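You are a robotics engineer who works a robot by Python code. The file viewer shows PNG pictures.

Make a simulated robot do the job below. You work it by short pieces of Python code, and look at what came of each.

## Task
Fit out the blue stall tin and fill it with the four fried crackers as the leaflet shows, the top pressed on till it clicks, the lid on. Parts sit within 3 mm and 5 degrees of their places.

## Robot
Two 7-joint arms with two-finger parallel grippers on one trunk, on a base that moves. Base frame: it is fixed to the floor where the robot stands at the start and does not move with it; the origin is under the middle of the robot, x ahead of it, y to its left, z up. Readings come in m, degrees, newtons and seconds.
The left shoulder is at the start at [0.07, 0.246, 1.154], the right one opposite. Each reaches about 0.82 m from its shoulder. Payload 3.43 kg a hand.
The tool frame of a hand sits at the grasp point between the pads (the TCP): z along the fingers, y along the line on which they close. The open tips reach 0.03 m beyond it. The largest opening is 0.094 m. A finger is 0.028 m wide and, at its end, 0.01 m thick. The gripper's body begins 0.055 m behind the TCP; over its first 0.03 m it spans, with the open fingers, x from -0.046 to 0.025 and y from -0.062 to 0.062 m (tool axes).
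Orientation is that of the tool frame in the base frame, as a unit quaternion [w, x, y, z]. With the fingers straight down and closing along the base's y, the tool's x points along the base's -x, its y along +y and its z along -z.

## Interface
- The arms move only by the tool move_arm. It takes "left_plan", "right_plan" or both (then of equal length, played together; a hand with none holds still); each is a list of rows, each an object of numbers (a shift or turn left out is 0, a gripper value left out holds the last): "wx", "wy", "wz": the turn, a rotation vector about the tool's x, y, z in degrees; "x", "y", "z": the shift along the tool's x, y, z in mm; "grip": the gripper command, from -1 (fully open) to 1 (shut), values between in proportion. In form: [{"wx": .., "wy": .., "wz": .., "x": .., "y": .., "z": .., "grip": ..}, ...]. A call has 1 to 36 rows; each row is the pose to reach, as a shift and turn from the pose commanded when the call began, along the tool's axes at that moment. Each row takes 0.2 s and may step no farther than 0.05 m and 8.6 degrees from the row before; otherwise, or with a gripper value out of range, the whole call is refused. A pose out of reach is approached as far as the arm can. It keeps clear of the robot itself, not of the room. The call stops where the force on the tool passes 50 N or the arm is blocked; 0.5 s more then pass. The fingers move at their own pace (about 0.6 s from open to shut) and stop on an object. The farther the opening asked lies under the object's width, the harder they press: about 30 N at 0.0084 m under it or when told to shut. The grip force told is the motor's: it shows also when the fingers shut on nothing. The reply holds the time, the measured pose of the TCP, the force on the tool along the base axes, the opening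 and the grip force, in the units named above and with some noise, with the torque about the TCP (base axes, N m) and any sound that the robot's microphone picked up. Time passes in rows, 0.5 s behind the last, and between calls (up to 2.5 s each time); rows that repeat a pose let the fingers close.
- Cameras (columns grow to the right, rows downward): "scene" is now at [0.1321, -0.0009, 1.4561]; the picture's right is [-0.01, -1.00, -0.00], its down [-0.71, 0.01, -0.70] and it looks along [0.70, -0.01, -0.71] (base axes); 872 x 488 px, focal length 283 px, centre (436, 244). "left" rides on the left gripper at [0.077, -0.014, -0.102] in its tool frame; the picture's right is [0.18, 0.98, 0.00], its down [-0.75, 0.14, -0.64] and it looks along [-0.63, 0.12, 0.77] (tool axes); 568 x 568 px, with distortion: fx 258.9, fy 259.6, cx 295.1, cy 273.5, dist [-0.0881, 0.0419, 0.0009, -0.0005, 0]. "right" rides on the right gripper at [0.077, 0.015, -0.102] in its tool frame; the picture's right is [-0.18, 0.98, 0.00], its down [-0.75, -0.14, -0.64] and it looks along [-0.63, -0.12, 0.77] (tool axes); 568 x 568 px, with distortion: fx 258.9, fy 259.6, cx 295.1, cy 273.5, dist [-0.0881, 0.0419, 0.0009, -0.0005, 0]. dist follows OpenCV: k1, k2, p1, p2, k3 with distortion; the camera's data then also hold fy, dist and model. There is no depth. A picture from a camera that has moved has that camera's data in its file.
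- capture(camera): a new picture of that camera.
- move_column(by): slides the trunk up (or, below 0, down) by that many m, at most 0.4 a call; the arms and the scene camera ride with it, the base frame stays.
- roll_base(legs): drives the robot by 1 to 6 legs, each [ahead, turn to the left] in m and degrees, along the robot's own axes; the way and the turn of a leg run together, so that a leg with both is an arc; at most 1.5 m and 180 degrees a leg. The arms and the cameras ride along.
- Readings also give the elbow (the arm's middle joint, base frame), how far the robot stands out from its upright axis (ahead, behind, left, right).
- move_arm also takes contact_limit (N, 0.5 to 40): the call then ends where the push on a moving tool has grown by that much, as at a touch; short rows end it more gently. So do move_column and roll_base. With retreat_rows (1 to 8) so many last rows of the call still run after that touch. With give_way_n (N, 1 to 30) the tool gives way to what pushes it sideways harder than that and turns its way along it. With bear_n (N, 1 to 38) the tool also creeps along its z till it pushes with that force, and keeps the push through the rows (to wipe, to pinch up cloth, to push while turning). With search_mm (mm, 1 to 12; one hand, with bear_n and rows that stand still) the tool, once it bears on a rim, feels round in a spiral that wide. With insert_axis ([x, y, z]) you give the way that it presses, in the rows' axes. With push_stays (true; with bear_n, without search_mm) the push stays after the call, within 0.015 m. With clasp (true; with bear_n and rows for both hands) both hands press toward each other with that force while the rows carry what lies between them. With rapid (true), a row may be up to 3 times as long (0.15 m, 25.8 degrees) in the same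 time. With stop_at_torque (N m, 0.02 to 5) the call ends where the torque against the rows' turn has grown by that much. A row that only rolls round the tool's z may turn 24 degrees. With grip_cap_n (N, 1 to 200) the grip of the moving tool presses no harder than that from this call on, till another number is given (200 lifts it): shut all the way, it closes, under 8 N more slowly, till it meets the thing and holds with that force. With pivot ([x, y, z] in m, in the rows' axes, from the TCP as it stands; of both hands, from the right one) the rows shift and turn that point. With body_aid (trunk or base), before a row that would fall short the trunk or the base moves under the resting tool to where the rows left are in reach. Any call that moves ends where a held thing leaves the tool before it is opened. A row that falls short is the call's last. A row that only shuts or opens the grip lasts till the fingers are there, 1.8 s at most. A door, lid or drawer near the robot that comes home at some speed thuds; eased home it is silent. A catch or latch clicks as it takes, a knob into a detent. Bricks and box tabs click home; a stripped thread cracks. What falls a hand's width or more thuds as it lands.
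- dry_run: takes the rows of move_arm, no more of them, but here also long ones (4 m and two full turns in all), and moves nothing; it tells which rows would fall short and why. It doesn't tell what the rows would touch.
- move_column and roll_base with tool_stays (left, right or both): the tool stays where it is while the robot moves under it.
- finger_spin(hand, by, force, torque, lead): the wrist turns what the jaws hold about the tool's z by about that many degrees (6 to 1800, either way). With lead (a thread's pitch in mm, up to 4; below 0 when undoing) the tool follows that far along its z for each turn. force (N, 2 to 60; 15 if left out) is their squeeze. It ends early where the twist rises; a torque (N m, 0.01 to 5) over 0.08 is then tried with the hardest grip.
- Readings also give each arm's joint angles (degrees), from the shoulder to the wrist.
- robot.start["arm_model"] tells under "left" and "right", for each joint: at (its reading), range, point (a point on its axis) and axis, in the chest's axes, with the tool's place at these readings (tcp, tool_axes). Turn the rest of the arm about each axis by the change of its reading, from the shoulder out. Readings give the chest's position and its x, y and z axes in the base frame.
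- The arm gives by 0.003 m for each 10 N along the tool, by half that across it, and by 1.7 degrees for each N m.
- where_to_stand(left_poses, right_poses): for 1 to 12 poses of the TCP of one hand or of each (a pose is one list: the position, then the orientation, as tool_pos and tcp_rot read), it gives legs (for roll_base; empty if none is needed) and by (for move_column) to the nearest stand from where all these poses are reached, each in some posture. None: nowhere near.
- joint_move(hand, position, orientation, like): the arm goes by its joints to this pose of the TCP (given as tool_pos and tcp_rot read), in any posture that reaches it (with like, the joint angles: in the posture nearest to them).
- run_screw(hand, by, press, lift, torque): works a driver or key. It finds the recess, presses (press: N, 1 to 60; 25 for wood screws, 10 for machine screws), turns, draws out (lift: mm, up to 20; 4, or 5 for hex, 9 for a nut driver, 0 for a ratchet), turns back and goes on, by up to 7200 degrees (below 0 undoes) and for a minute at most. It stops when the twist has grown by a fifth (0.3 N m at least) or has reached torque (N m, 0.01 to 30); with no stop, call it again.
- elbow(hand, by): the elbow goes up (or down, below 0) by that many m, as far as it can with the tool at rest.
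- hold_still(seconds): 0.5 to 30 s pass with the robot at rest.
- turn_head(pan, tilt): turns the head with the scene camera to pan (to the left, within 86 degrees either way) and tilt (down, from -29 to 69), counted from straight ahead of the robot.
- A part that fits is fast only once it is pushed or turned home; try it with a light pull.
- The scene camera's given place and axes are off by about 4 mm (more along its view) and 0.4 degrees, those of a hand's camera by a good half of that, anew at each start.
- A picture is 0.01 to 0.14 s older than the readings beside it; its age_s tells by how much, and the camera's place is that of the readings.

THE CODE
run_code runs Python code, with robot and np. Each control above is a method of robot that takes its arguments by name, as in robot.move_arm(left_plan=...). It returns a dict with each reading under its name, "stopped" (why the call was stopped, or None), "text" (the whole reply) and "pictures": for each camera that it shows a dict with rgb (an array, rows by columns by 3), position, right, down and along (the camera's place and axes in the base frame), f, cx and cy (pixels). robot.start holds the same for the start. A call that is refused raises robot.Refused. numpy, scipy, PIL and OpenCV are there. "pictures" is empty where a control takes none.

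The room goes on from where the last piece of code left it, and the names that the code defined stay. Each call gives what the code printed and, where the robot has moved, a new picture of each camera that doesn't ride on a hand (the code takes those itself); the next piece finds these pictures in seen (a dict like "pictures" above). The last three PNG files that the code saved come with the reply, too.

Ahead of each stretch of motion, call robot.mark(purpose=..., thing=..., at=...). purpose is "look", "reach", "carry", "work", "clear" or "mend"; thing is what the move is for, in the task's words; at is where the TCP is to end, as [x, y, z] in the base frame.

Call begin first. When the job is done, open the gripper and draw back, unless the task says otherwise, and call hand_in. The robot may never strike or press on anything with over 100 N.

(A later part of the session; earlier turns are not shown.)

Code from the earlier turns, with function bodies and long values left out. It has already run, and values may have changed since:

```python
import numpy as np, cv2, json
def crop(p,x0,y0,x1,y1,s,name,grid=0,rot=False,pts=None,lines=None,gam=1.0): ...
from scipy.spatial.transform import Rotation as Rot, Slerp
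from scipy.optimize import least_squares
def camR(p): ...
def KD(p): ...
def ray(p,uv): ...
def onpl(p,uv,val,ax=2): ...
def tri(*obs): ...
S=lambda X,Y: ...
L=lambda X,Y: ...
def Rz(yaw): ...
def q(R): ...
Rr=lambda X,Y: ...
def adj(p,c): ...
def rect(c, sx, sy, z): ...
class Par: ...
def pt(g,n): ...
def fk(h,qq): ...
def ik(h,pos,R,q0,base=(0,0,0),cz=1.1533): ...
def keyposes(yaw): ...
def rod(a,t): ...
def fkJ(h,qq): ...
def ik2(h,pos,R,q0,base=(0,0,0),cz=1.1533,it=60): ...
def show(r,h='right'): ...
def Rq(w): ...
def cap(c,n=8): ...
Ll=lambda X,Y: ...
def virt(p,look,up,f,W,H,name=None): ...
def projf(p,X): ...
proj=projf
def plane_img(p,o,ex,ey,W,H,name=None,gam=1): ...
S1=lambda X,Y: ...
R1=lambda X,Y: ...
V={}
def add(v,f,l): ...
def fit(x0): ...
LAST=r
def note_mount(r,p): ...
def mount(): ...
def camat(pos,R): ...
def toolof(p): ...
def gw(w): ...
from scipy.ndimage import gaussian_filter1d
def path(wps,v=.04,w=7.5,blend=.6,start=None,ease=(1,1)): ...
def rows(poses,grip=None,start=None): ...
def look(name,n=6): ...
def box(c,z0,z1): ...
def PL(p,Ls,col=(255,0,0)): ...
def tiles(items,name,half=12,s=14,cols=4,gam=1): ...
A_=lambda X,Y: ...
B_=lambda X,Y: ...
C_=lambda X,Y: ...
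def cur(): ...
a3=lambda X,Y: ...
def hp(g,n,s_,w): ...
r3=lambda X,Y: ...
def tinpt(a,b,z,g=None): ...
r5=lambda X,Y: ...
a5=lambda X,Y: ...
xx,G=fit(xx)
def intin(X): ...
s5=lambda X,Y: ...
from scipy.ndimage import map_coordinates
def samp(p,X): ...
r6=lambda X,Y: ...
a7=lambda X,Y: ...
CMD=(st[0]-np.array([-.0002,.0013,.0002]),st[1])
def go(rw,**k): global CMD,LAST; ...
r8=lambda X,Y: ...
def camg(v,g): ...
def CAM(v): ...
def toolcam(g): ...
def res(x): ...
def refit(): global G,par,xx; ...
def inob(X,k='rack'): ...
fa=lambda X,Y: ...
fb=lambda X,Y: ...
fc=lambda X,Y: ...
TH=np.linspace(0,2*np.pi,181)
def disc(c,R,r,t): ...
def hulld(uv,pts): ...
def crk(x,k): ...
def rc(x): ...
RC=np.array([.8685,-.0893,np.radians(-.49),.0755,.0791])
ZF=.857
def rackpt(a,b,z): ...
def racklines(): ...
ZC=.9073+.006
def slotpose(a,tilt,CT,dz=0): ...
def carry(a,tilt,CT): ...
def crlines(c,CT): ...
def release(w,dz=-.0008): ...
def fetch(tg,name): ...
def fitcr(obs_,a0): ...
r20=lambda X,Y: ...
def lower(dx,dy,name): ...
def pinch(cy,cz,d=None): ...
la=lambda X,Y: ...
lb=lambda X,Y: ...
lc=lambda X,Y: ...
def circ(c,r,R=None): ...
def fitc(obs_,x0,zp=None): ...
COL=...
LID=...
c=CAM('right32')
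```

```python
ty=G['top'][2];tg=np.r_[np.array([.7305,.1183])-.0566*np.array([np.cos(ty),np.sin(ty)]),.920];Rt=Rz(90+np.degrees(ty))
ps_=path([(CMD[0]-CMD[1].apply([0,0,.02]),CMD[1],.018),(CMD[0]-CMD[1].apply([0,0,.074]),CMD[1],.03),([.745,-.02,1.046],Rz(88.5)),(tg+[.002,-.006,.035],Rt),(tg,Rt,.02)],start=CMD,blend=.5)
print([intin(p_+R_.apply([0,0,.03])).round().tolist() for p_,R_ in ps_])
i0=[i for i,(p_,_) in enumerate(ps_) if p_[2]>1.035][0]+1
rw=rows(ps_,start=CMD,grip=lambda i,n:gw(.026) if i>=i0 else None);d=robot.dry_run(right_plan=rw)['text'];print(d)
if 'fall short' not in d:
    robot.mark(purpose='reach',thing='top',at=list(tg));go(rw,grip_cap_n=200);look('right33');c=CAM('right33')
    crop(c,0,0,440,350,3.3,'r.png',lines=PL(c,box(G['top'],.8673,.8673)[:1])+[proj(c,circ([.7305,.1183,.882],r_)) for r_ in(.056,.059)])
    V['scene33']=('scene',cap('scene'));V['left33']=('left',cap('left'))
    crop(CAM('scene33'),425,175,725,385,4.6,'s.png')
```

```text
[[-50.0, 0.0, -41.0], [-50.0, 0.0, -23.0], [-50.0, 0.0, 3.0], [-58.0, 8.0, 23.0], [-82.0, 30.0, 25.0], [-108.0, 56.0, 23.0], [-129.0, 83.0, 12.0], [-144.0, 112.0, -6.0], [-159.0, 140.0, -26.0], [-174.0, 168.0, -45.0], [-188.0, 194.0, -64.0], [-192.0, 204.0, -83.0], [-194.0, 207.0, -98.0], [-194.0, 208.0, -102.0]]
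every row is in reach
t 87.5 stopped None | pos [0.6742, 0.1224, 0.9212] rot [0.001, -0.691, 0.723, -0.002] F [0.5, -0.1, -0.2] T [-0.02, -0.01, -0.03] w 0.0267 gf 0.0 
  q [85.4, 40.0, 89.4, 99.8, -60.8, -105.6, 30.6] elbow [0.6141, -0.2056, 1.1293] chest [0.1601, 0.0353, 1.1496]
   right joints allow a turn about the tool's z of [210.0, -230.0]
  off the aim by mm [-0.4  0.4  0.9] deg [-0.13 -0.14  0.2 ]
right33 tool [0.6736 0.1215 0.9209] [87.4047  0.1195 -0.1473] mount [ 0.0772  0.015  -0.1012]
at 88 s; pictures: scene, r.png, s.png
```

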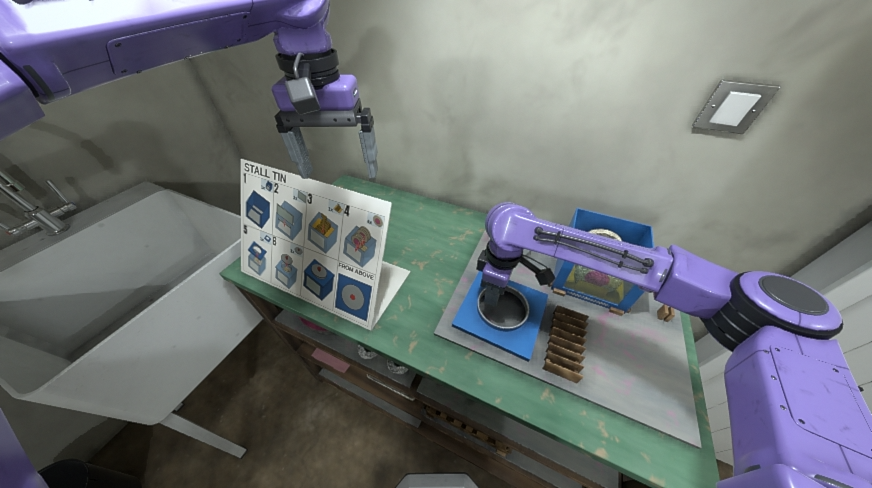

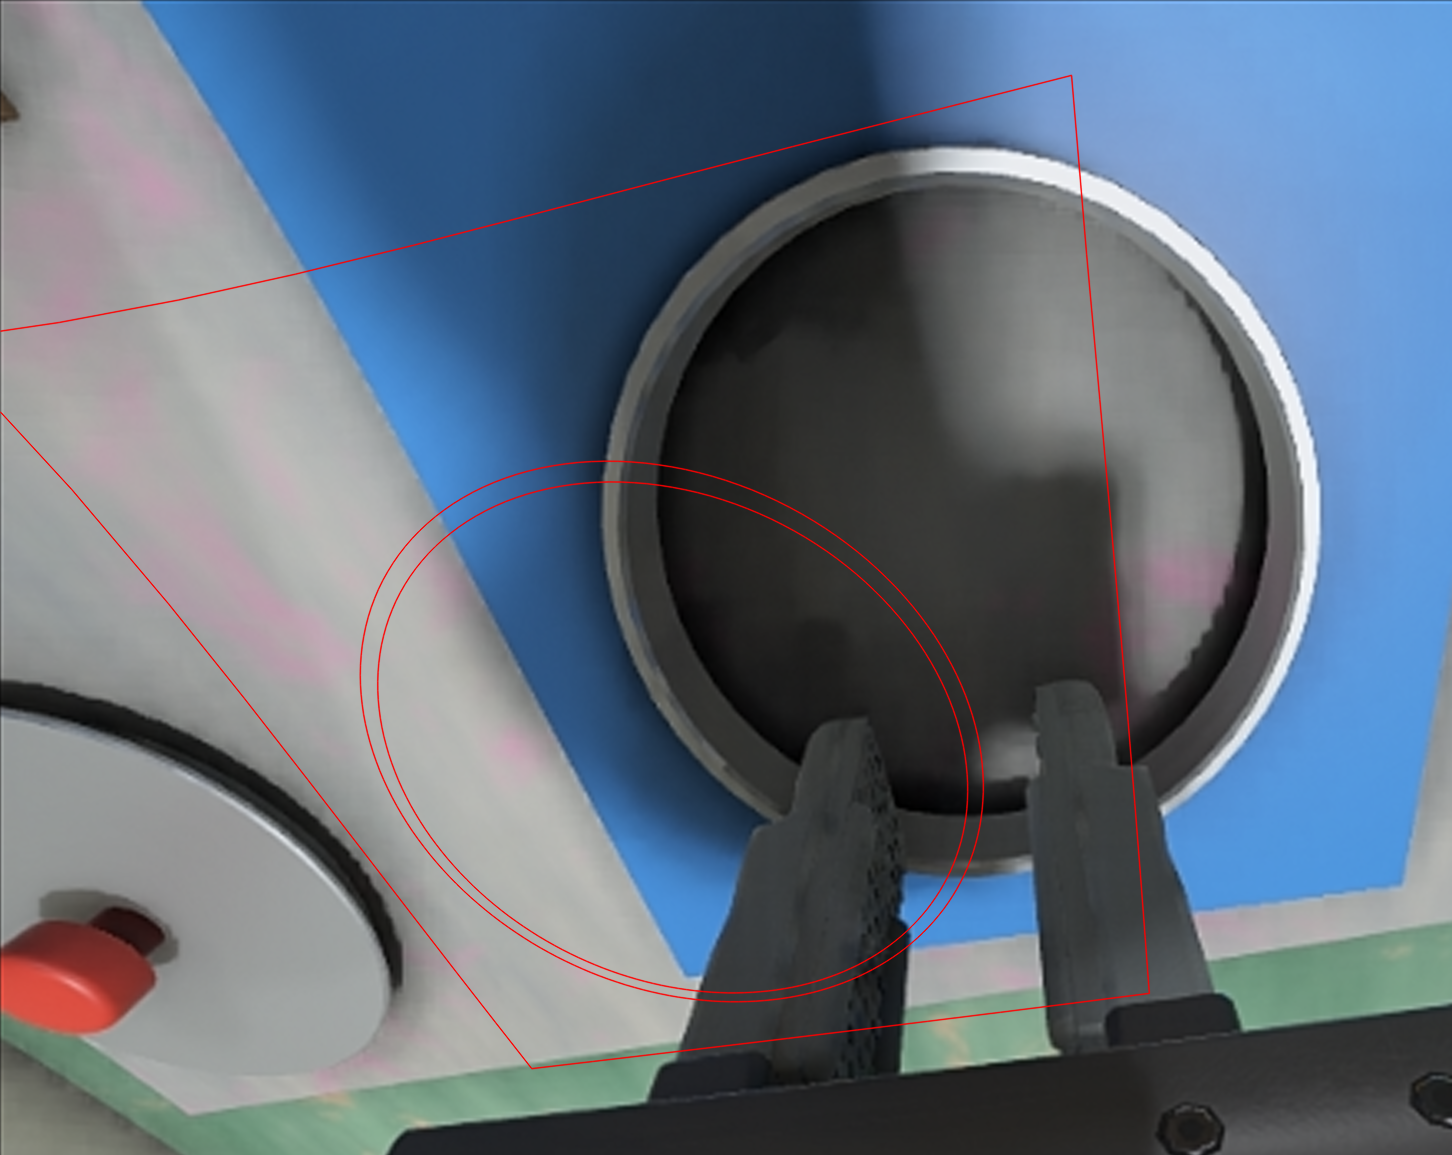

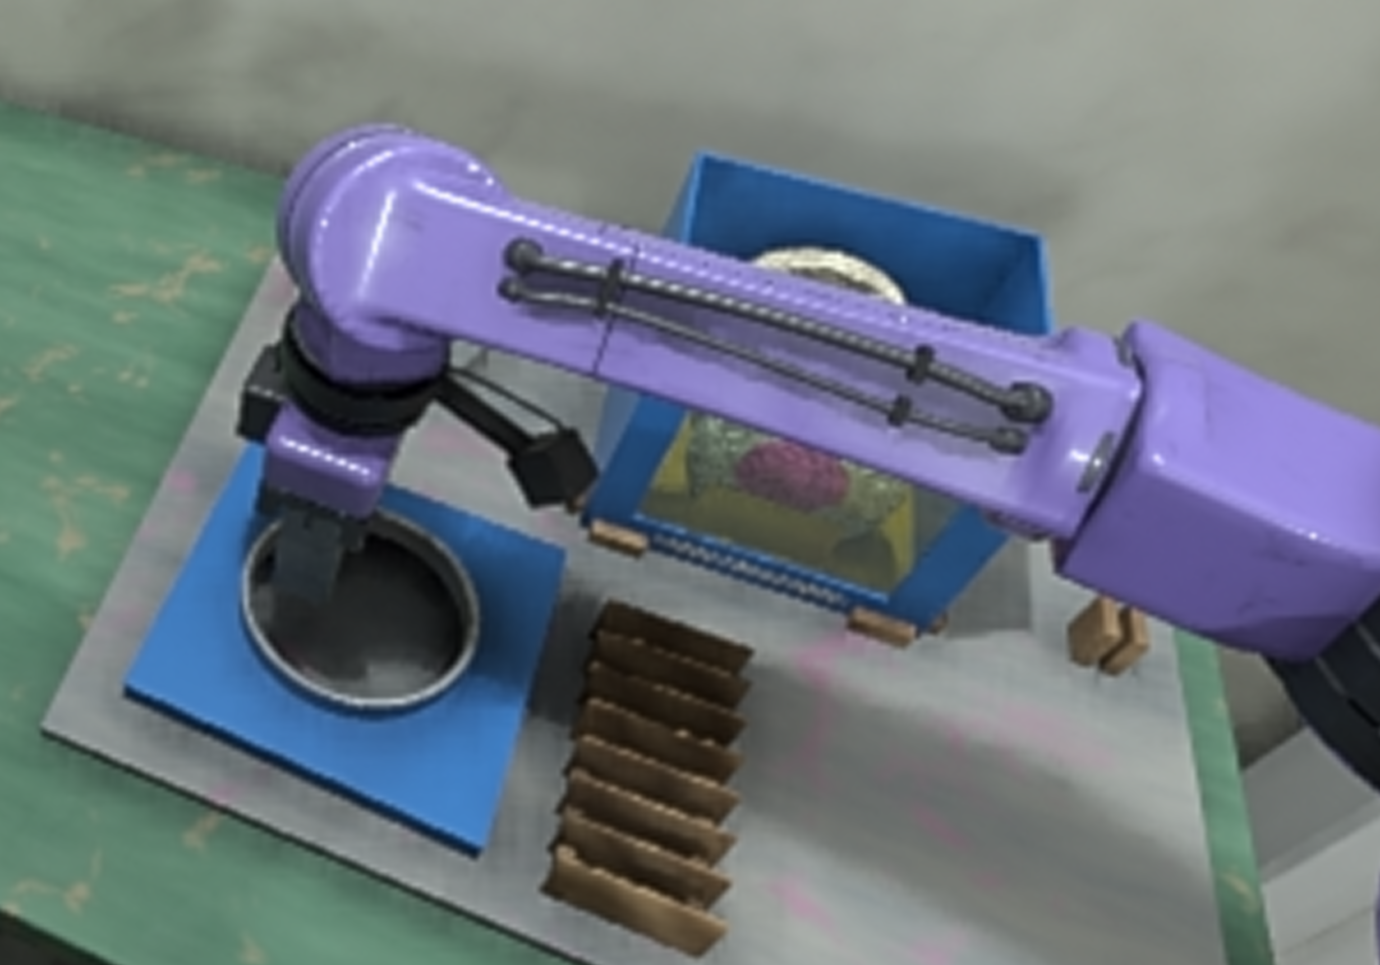

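```python
print(LAST['text'])
r33=lambda X,Y:(X/3.3,Y/3.3);s33=lambda X,Y:(425+X/4.6,175+Y/4.6)
c=CAM('right33')
C2=fitc([('right33',r33,[(960,146),(1150,200),(1280,350),(1321,520),(1270,715),(970,878),(690,750),(602,520),(650,315),(790,190)])],[.675,.09,.882,.059],.882)
C3=fitc([('right33',r33,[(960,172),(1140,221),(1262,362),(1303,520),(1255,710),(970,865),(702,740),(619,520),(668,325),(800,214)])],[.675,.09,.882,.056],.882)
e=[onpl(c,r33(*a),.8673) for a in[(142,2),(440,520),(686,977),(1403,887),(1451,615)]];print(np.array(e))
print('yaw',np.degrees(np.arctan2(-(e[2]-e[0])[0],(e[2]-e[0])[1])),np.degrees(np.arctan2((e[2]-e[3])[1],(e[2]-e[3])[0])))
print([onpl(CAM('scene33'),s33(*a),.8673) for a in[(124,684),(484,846),(567,549)]])
fitc([('right33',r33,[(0,706),(200,772),(330,865),(391,985),(340,1062)])],LID,.8626)
print('tray fl',onpl(c,r33(190,1116),.853),rect(G['tray'],1,1,.853))
c=CAM('left33');crop(c,0,0,260,260,4,'a.png',grid=10,lines=[proj(c,circ(LID[:3],LID[3])),proj(c,circ(C2[:3],C2[3]))])
c=CAM('scene33');crop(c,425,175,725,385,4.6,'s.png',lines=PL(c,box(G['tin'],.853,.9922)))
```

```text
time_s: 87.5
left_tool_pos: [0.5783, 0.3907, 1.2348]
left_tcp_rot: [0.0, -0.214, 0.977, 0.001]
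left_force: [-1.2, 1.1, 0.1]
left_wrist_torque: [0.03, 0.03, 0.02]
left_gripper_width: 0.0942
left_finger_force: 0.0
left_joint angles: [149.3, 15.2, 40.8, 70.8, 6.9, -113.2, 67.9]
left_elbow: [0.2464, 0.4077, 1.3809]
right_tool_pos: [0.6742, 0.1224, 0.9212]
right_tcp_rot: [0.001, -0.691, 0.723, -0.002]
right_force: [0.5, -0.1, -0.2]
right_wrist_torque: [-0.02, -0.01, -0.03]
right_gripper_width: 0.0267
right_finger_force: 0.0
right_joint angles: [85.4, 40.0, 89.4, 99.8, -60.8, -105.6, 30.6]
right_elbow: [0.6141, -0.2056, 1.1293]
right joints allow a turn about the tool's z of: [210.0, -230.0]
trunk travel left (down, up): [-0.73, 0.11]
robot x, y, heading: [0.1587, 0.0303, 24.6]
stands out: [0.586, 0.272, 0.382, 0.475]
chest position: [0.1601, 0.0353, 1.1496]
chest axes: [[0.9082, 0.4185, -0.0001], [-0.4185, 0.9082, 0.0001], [0.0001, 0.0, 1.0]]
head pan, tilt: [-0.6, 45.3]
[0.6684 0.0952 0.882  0.0589] 0.75
[0.6683 0.0947 0.882  0.0559] 0.9
[[0.7524 0.0036 0.8673]
 [0.756  0.0639 0.8673]
 [0.7618 0.1781 0.8673]
 [0.5844 0.1892 0.8673]
 [0.5805 0.1229 0.8673]]
yaw -3.059647973505117 -3.5711787521269542
[array([0.5834, 0.1877, 0.8673]), array([0.575 , 0.0115, 0.8673]), array([0.7514, 0.0023, 0.8673])]
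[0.8963 0.1315 0.8626 0.0609] 0.35
tray fl [0.9716 0.2134 0.853 ] [0.9708 0.2143 0.853 ]
at 88 s; pictures: a.png, s.png
```

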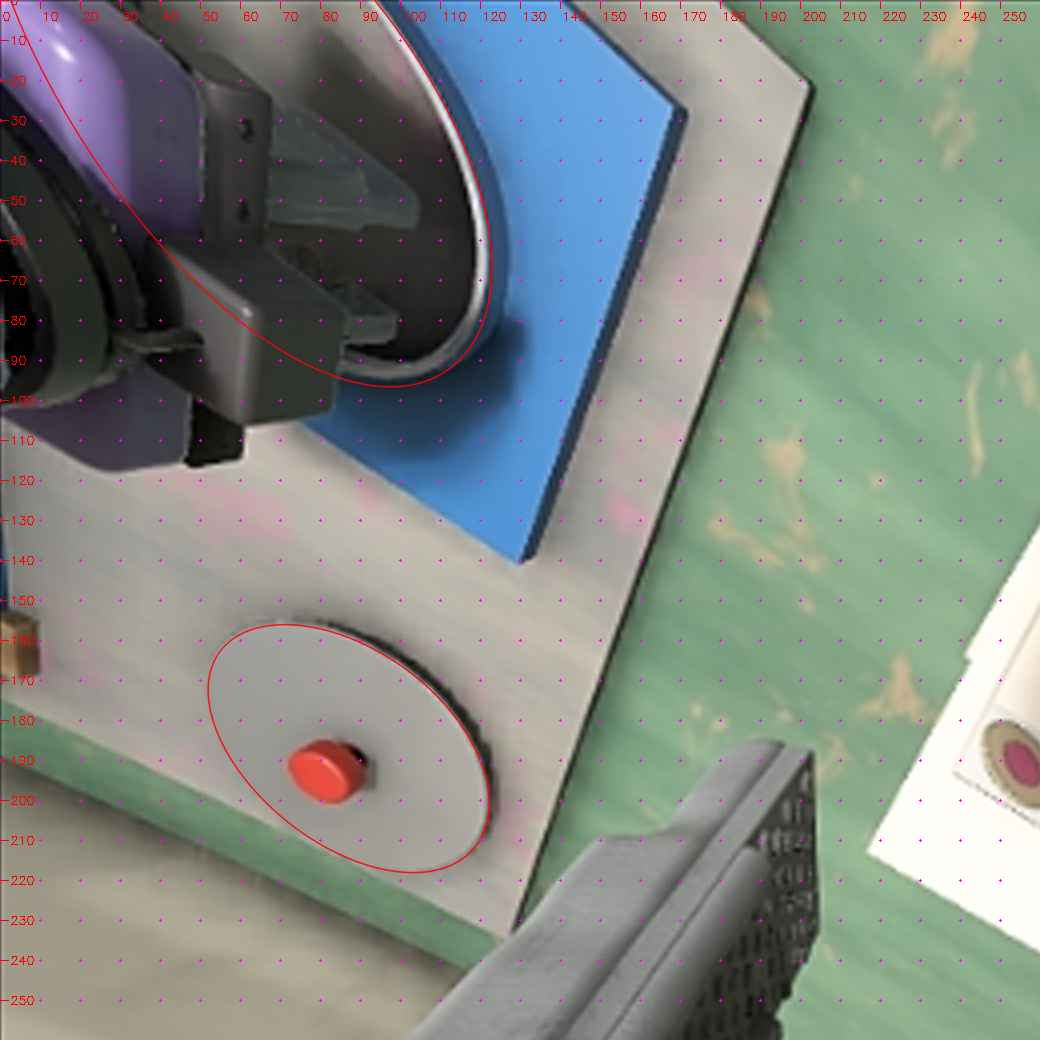

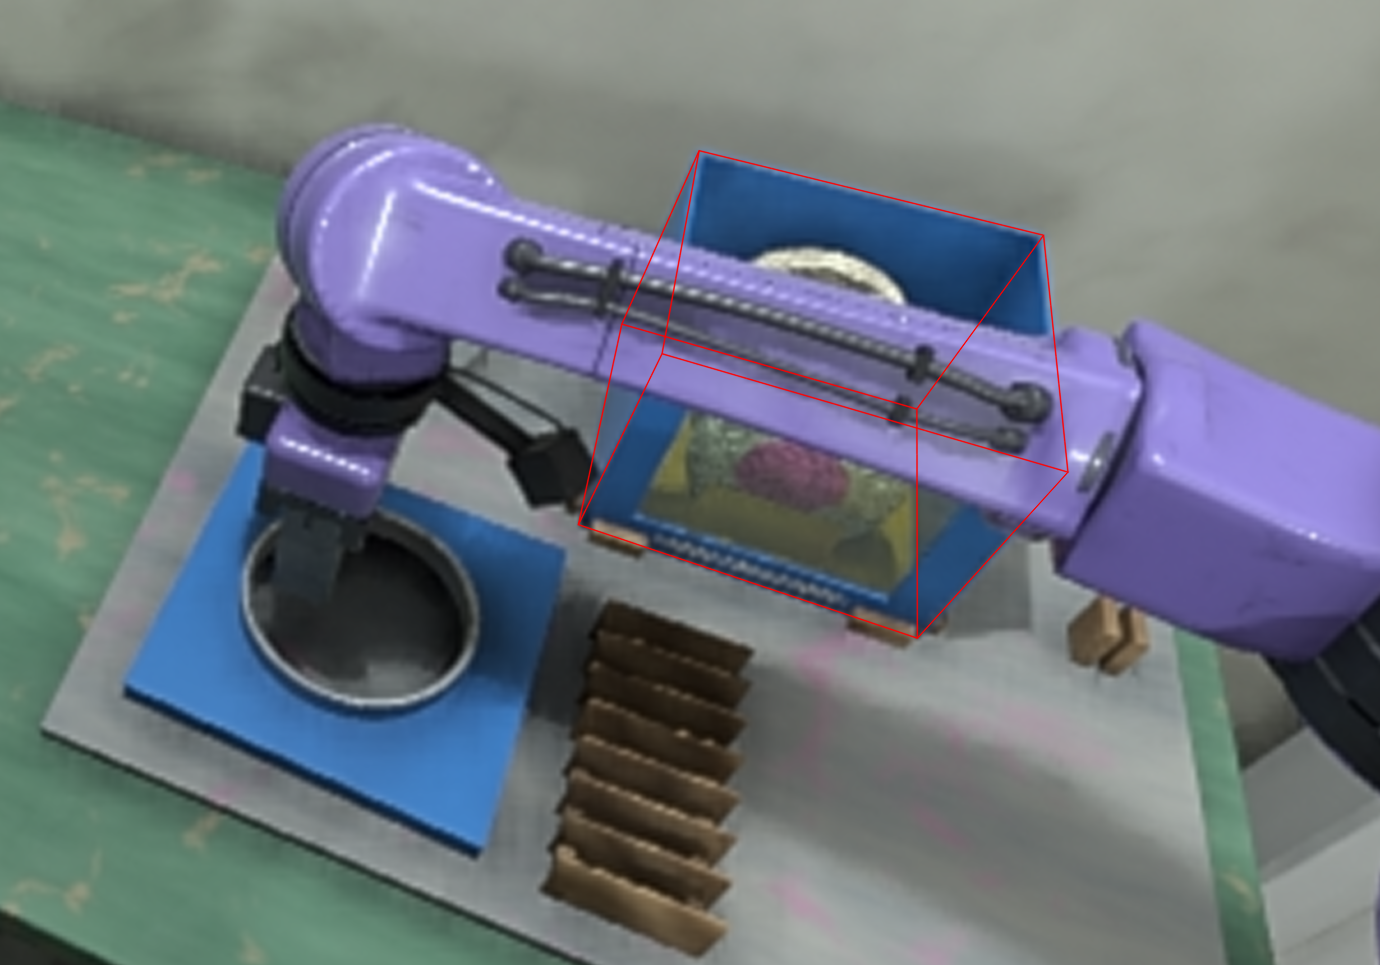

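```python
TOP=np.array([.6682,.0950,np.radians(-3.05),.0885,.0885]);ty=TOP[2]
tg=np.r_[TOP[:2]-.0566*np.array([np.cos(ty),np.sin(ty)]),.917];Rt=Rz(90+np.degrees(ty))
robot.mark(purpose='reach',thing='top',at=list(tg))
go(rows(path([((CMD[0]+tg)/2+[0,0,.005],Rt),(tg,Rt)],v=.025,start=CMD,blend=.5),start=CMD));look('right34');c=CAM('right34')
crop(c,0,0,440,350,3.3,'r.png',lines=PL(c,box(TOP,.8673,.8673)[:1])+[proj(c,circ([*TOP[:2],.882],r_)) for r_ in(.056,.059)])
```

```text
t 89.1 stopped None | pos [0.6096, 0.0987, 0.9174] rot [0.0, -0.688, 0.725, -0.002] F [-0.8, 0.3, -0.2] T [-0.04, -0.01, 0.04] w 0.0267 gf 0.0 
  q [86.4, 45.6, 86.9, 115.2, -62.3, -104.0, 40.3] elbow [0.6091, -0.233, 1.1338] chest [0.1602, 0.0354, 1.1498]
   right joints allow a turn about the tool's z of [210.0, -240.0]
  off the aim by mm [-2.2  1.3  0.9] deg [ 0.02 -0.2   0.08]
right34 tool [0.6095 0.0993 0.9179] [87.0268 -0.028  -0.1995] mount [ 0.0762  0.0148 -0.1016]
at 89 s; pictures: scene, r.png
```

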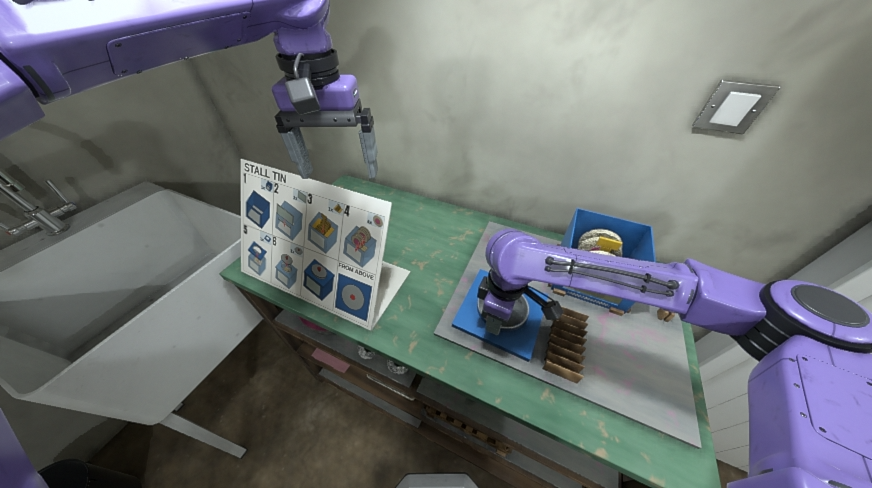

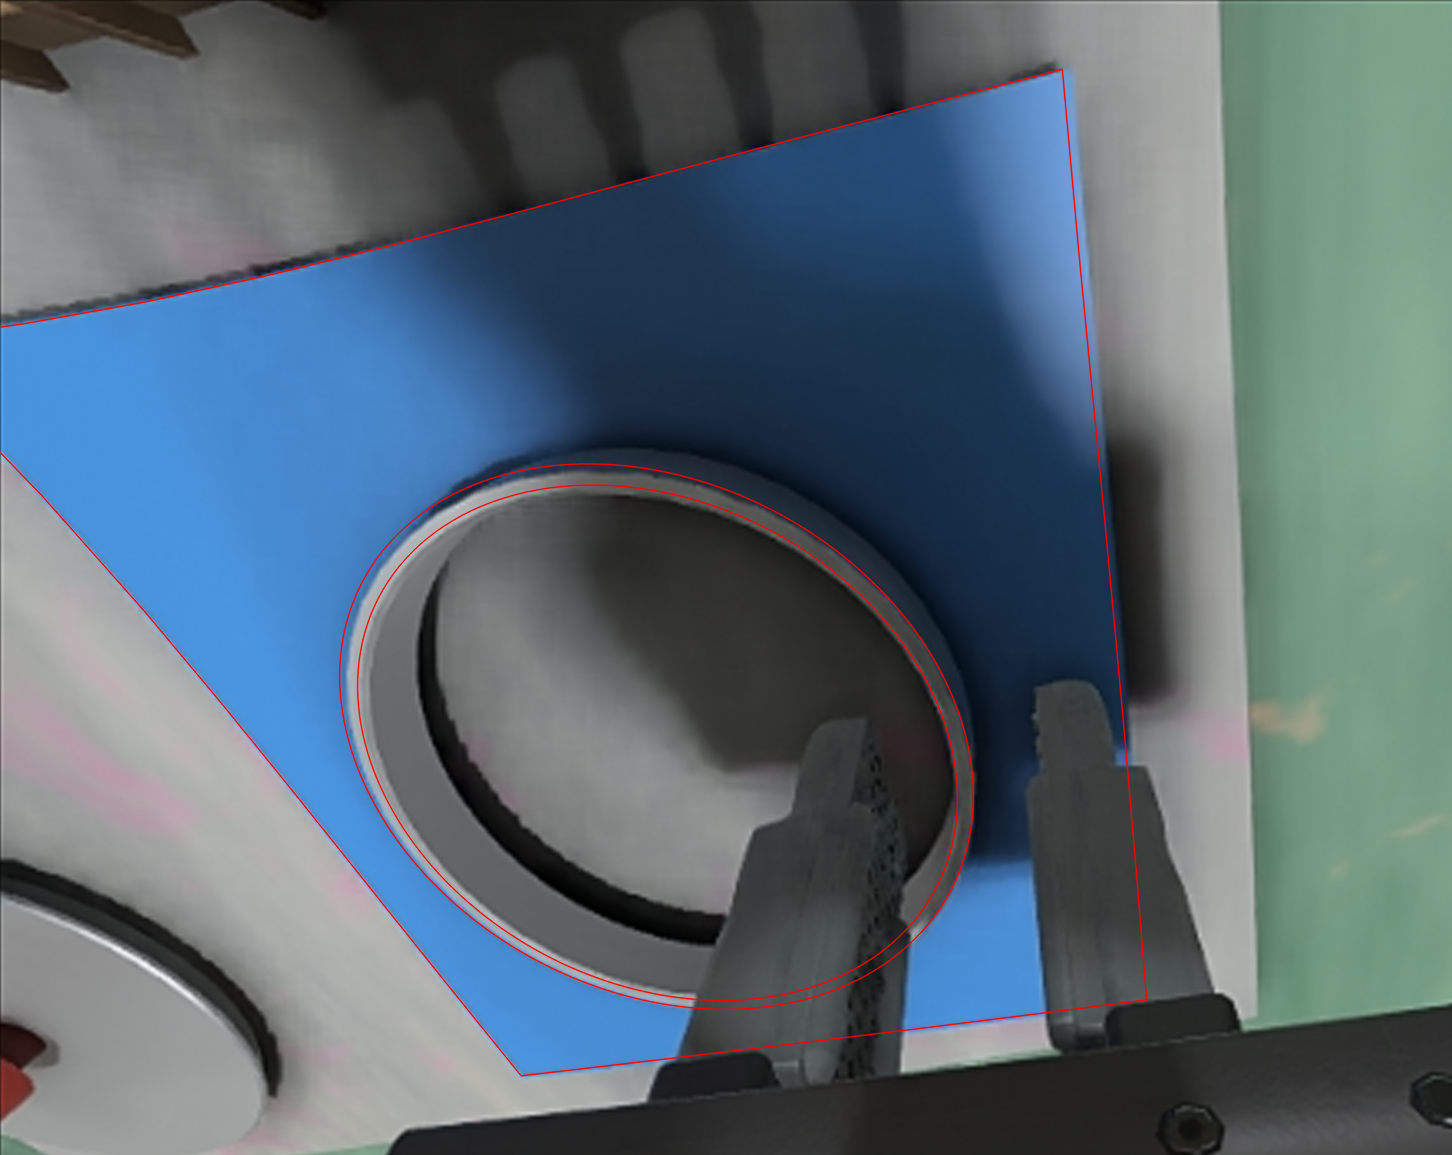

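```python
tg=np.array([.6108,.0985,.8987])
robot.mark(purpose='reach',thing='top',at=list(tg))
st=cur();rw=rows(path([(tg,Rt)],v=.011,start=st),start=st);rw.append(dict(rw[-1],grip=1.0))
go(rw);look('right35');c=CAM('right35')
def edgepts(p,P3,rng=5,sign=None,feat=None):
    """subpixel image points on the strongest edge near a projected curve"""
    uv=proj(p,P3);t=np.gradient(uv,axis=0);t/=np.linalg.norm(t,axis=1)[:,None];n=np.c_[-t[:,1],t[:,0]]
    im=feat(p['rgb']) if feat else p['rgb'].mean(2);o=[];s_=np.arange(-rng,rng+.01,.1)
    for a,nn,tt in zip(uv,n,t):
        if a.min()<rng+3 or a[0]>im.shape[1]-rng-3: continue
        pr=np.mean([map_coordinates(im,[a[1]-.5+s_*nn[1]+k*tt[1],a[0]-.5+s_*nn[0]+k*tt[0]],order=1) for k in(-2,-1,0,1,2)],0)
        g=gaussian_filter1d(pr,6,order=1,mode='nearest');g=abs(g) if sign is None else g*sign;i=g.argmax()
        if 5<i<len(s_)-6: o.append(a+s_[i]*nn)
    return np.array(o)
blue=lambda im:im[...,2]-im[...,0]
crop(c,0,0,440,350,3.3,'r.png',lines=PL(c,box(TOP,.8673,.8673)[:1])+[proj(c,circ([*TOP[:2],.882],r_)) for r_ in(.056,.059)])
```

```text
t 90.8 stopped None | pos [0.6114, 0.0982, 0.8981] rot [0.0, -0.688, 0.725, -0.001] F [-0.1, 0.4, 0.4] T [0.05, 0.06, -0.03] w 0.0043 gf 29.9 
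  q [82.9, 45.5, 87.1, 114.4, -65.9, -102.6, 39.1] elbow [0.6033, -0.2351, 1.1221] chest [0.16, 0.0348, 1.1507]
   right joints allow a turn about the tool's z of [140.0, -220.0]
  off the aim by mm [-2.   0.3  0.8] deg [-0.19 -0.2   0.06]
right35 tool [0.6105 0.0978 0.8988] [86.9473  0.2    -0.0568] mount [ 0.0766  0.0155 -0.1022]
at 91 s; pictures: scene, r.png
```

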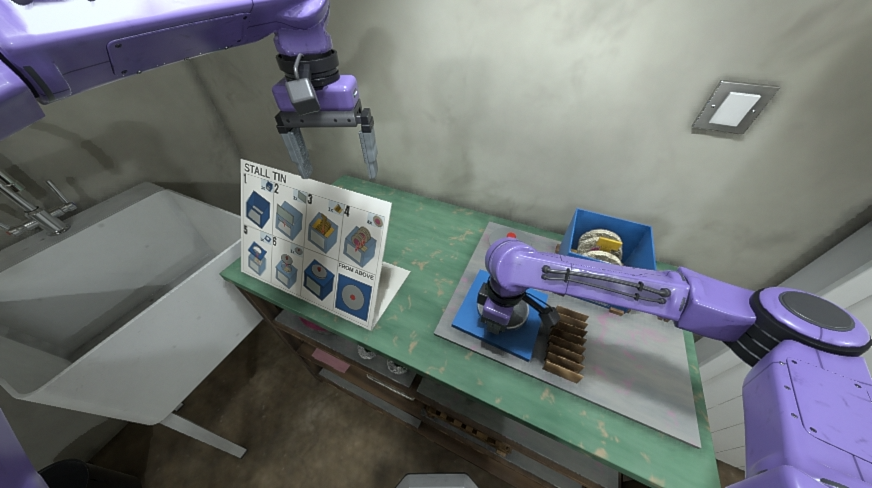

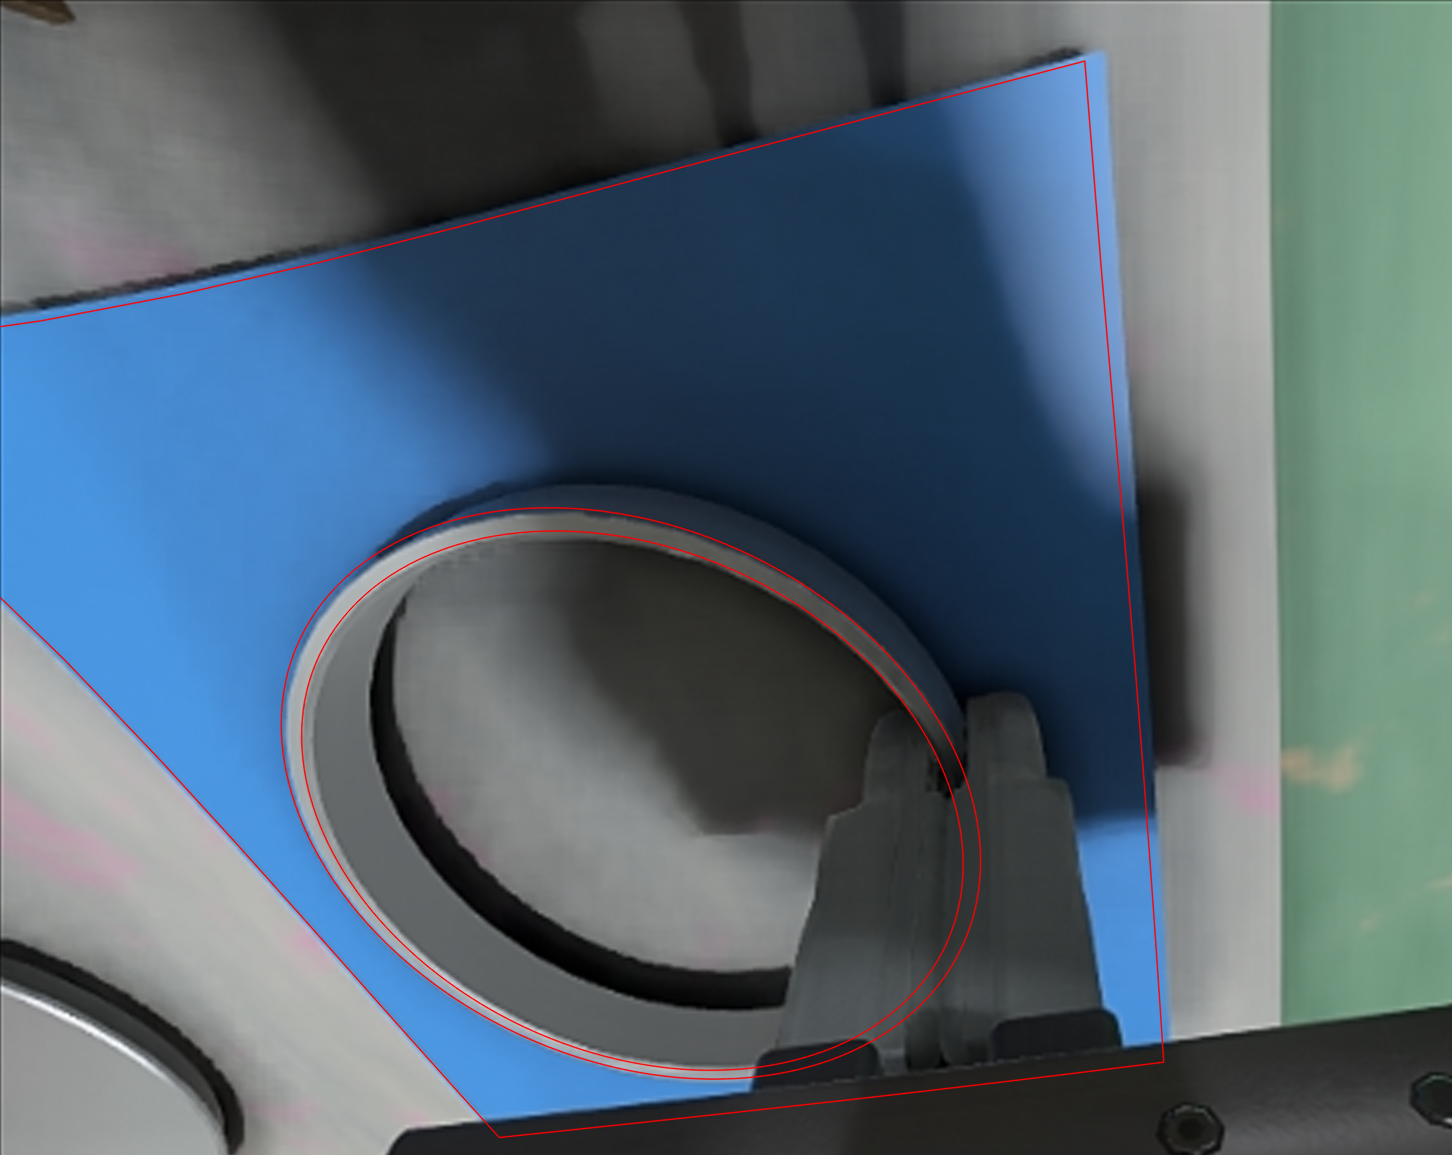

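```python
chroma=lambda im:(im[...,2]-im[...,0])/(im.sum(2)+40)*300
def handmask(uv,w=.005):
    k=(w-.004)*1900/2
    poly=np.array([[0,345],[225-k,322],[248-k,245],[260-k,210],[315+k,205],[328+k,232],[343+k,305],[460,298],[568,300],[568,568],[0,568]],np.float32)
    return np.array([cv2.pointPolygonTest(poly,(float(a),float(b)),True)<-5 for a,b in uv],bool)
SIDES=[((-1,-1),(1,-1)),((1,-1),(1,1)),((1,1),(-1,1)),((-1,1),(-1,-1))]
def side(c,R,h,k,n=60,z=0,m=.03):
    a,b=SIDES[k];t=np.linspace(m,1-m,n)[:,None];return np.array(c)+R.apply(np.r_[np.array(a)*h,z]*(1-t)+np.r_[np.array(b)*h,z]*t)
def infov(p,X):
    Xc=(X-p['position'])@camR(p);return (Xc[:,2]>0)&(np.hypot(Xc[:,0],Xc[:,1])<1.6*Xc[:,2])
def topobs(v,c,R,w,h=.089,hc=.015,rng=6):
    p=CAM(v);o={}
    for k in range(5):
        X=side(c,R,h,k) if k<4 else circ(np.array(c)+R.apply([0,0,hc]),.0585,R)[::2]
        X=X[infov(p,X)]
        if len(X)<3: continue
        e=edgepts(p,X,rng if k<4 else 4,feat=blue)
        if len(e):
            e=e[handmask(e,w)]
            if len(e)>3: o[k]=np.array([ray(p,a)[1] for a in e])
    return p['position'],o
def topres(ob,c,R,h,hc,rc_):
    o,D=ob;ol=R.inv().apply(o-c);r=[]
    for k,d in D.items():
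        dl=R.inv().apply(d);X=ol+dl*(((hc if k==4 else 0)-ol[2])/dl[:,2])[:,None]
        r.append([-X[:,1]-h,X[:,0]-h,X[:,1]-h,-X[:,0]-h,np.hypot(X[:,0],X[:,1])-rc_][k])
    return r
R0=Rot.from_euler('z',TOP[2]);c0=np.r_[TOP[:2],.8673]
obs_=[topobs(v,c0,R0,w) for v,w in[('right33',.028),('right34',.028),('right35',.005)]]
def f(x):
    r=[]
    for i,ob in enumerate(obs_):
        y=x[3+6*i:9+6*i];r+=[a/.0005 for a in topres(ob,c0+y[:3],Rot.from_rotvec(y[3:])*R0,*x[:3])]+[y[:3]/.001,y[3:]/.003]
    return np.concatenate(r)
s=least_squares(f,np.r_[.089,.015,.0585,np.zeros(18)],loss='soft_l1',x_scale=1e-3);print(s.x[:3]*1000);TD=s.x[:3]
for i,ob in enumerate(obs_):
    y=s.x[3+6*i:9+6*i];print(np.round(y[:3]*1000,2),np.round(np.degrees(y[3:]),2),[(k,len(a),round(np.median(a)*1000,2),round(np.median(abs(a))*1000,2)) for k,a in zip(ob[1],topres(ob,c0+y[:3],Rot.from_rotvec(y[3:])*R0,*TD))])
st=cur();TT=(st[1].inv().apply(c0+y[:3]-st[0]),st[1].inv()*Rot.from_rotvec(y[3:])*R0);print(TT[0])
```

```text
[89.229  14.9223 58.6649]
[ 0.14  0.04 -0.33] [-0.17  0.06 -0.19] [(1, 60, np.float64(-0.01), np.float64(0.02)), (2, 15, np.float64(0.02), np.float64(0.07)), (3, 49, np.float64(0.01), np.float64(0.05)), (4, 67, np.float64(0.01), np.float64(0.05))]
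[-0.4   0.69 -0.31] [-0.08 -0.04 -0.09] [(0, 54, np.float64(-0.02), np.float64(0.04)), (1, 54, np.float64(0.01), np.float64(0.03)), (3, 29, np.float64(0.01), np.float64(0.03)), (4, 59, np.float64(-0.03), np.float64(0.06))]
[-1.15  0.21  0.88] [-0.23  0.04 -0.14] [(0, 48, np.float64(0.01), np.float64(0.03)), (1, 41, np.float64(-0.0), np.float64(0.04)), (3, 52, np.float64(0.01), np.float64(0.04)), (4, 53, np.float64(-0.01), np.float64(0.04))]
[-0.0005 -0.0565  0.0306]
at 91 s; pictures: none, as the robot has not moved
```

```python
Rtop=Rot.from_euler('z',G['tin'][2]);Rt=Rtop*TT[1].inv();tg=tinpt(0,0,.9922+.0145+.009)-Rt.apply(TT[0]);s0=CMD[0]
ps_=path([(s0+[-.001,0,.02],CMD[1],.016),(s0+[.004,-.008,.135],CMD[1],.035),([s0[0]+.05,s0[1]-.05,tg[2]+.018],Rt,.035),(tg+[-.012,.012,.016],Rt,.035),(tg,Rt,.014)],start=CMD)
print([intin(p_+R_.apply(TT[0]+TT[1].apply([.089,-.089,-.0145]))).round().tolist() for p_,R_ in ps_])
robot.mark(purpose='carry',thing='top',at=list(tg));go(rows(ps_,start=CMD));look('right36');c=CAM('right36')
def fittop(v,c0,R0,w=.005,rng=7):
    for it in range(2):
        ob=topobs(v,c0,R0,w,rng=rng if it==0 else 4)
        f=lambda y:np.concatenate([a/.0002 for a in topres(ob,c0+y[:3],Rot.from_rotvec(y[3:])*R0,*TD)]+[y[:3]/.01,y[3:]/.05])
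        s=least_squares(f,np.zeros(6),loss='soft_l1',x_scale=1e-3);y=s.x;c0=c0+y[:3];R0=Rot.from_rotvec(y[3:])*R0
    print('top',c0,intin(c0),'yaw,pitch,roll',R0.as_euler('ZYX',degrees=True),'res mm',np.median(abs(s.fun))*.2,{k:len(a) for k,a in ob[1].items()});return c0,R0
st=cur();T36=fittop('right36',st[0]+st[1].apply(TT[0]),st[1]*TT[1]);print('if unshifted',intin(st[0]+st[1].apply(TT[0])),(st[1]*TT[1]).as_euler('ZYX',degrees=True))
crop(c,0,0,568,350,2.6,'r.png',lines=PL(c,racklines()[-1:]+box(G['tray'],.853,.853)[:1]))
V['scene36']=('scene',cap('scene'));V['left36']=('left',cap('left'))
c=CAM('scene36');crop(c,540,170,720,330,7,'s.png')
```

```text
[[-114.0, 88.0, -134.0], [-114.0, 88.0, -118.0], [-114.0, 86.0, -90.0], [-112.0, 84.0, -58.0], [-110.0, 81.0, -25.0], [-98.0, 72.0, 0.0], [-75.0, 57.0, 16.0], [-51.0, 38.0, 25.0], [-26.0, 16.0, 26.0], [-1.0, -7.0, 26.0], [24.0, -29.0, 26.0], [48.0, -51.0, 25.0], [70.0, -71.0, 24.0], [82.0, -83.0, 17.0], [88.0, -88.0, 11.0], [89.0, -89.0, 9.0]]
t 94.4 stopped None | pos [0.8076, -0.0915, 1.0442] rot [0.001, -0.703, 0.711, 0.0] F [-0.7, 0.2, -1.1] T [-0.02, 0.05, 0.0] w 0.0043 gf 29.7 
  q [95.9, 63.5, 95.7, 87.3, -43.4, -125.8, 4.1] elbow [0.5694, -0.3188, 1.1732] chest [0.1591, 0.0343, 1.1515]
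   right joints allow a turn about the tool's z of [180.0, -200.0]
  off the aim by mm [-1.  -1.  -0.4] deg [ 0.26 -0.01 -0.18]
right36 tool [ 0.8077 -0.0897  1.0458] [89.2649 -0.2839 -0.0973] mount [ 0.0749  0.0147 -0.1027]
top [ 0.8642 -0.0897  1.0151] [-1. -1. 23.] yaw,pitch,roll [-0.8492  0.162   0.1975] res mm 0.029261598574789605 {0: 48, 1: 42, 3: 52, 4: 53}
if unshifted [-0.9 -1.1 23.1] [-0.8708 -0.0106  0.2511]
at 94 s; pictures: scene, r.png, s.png
```

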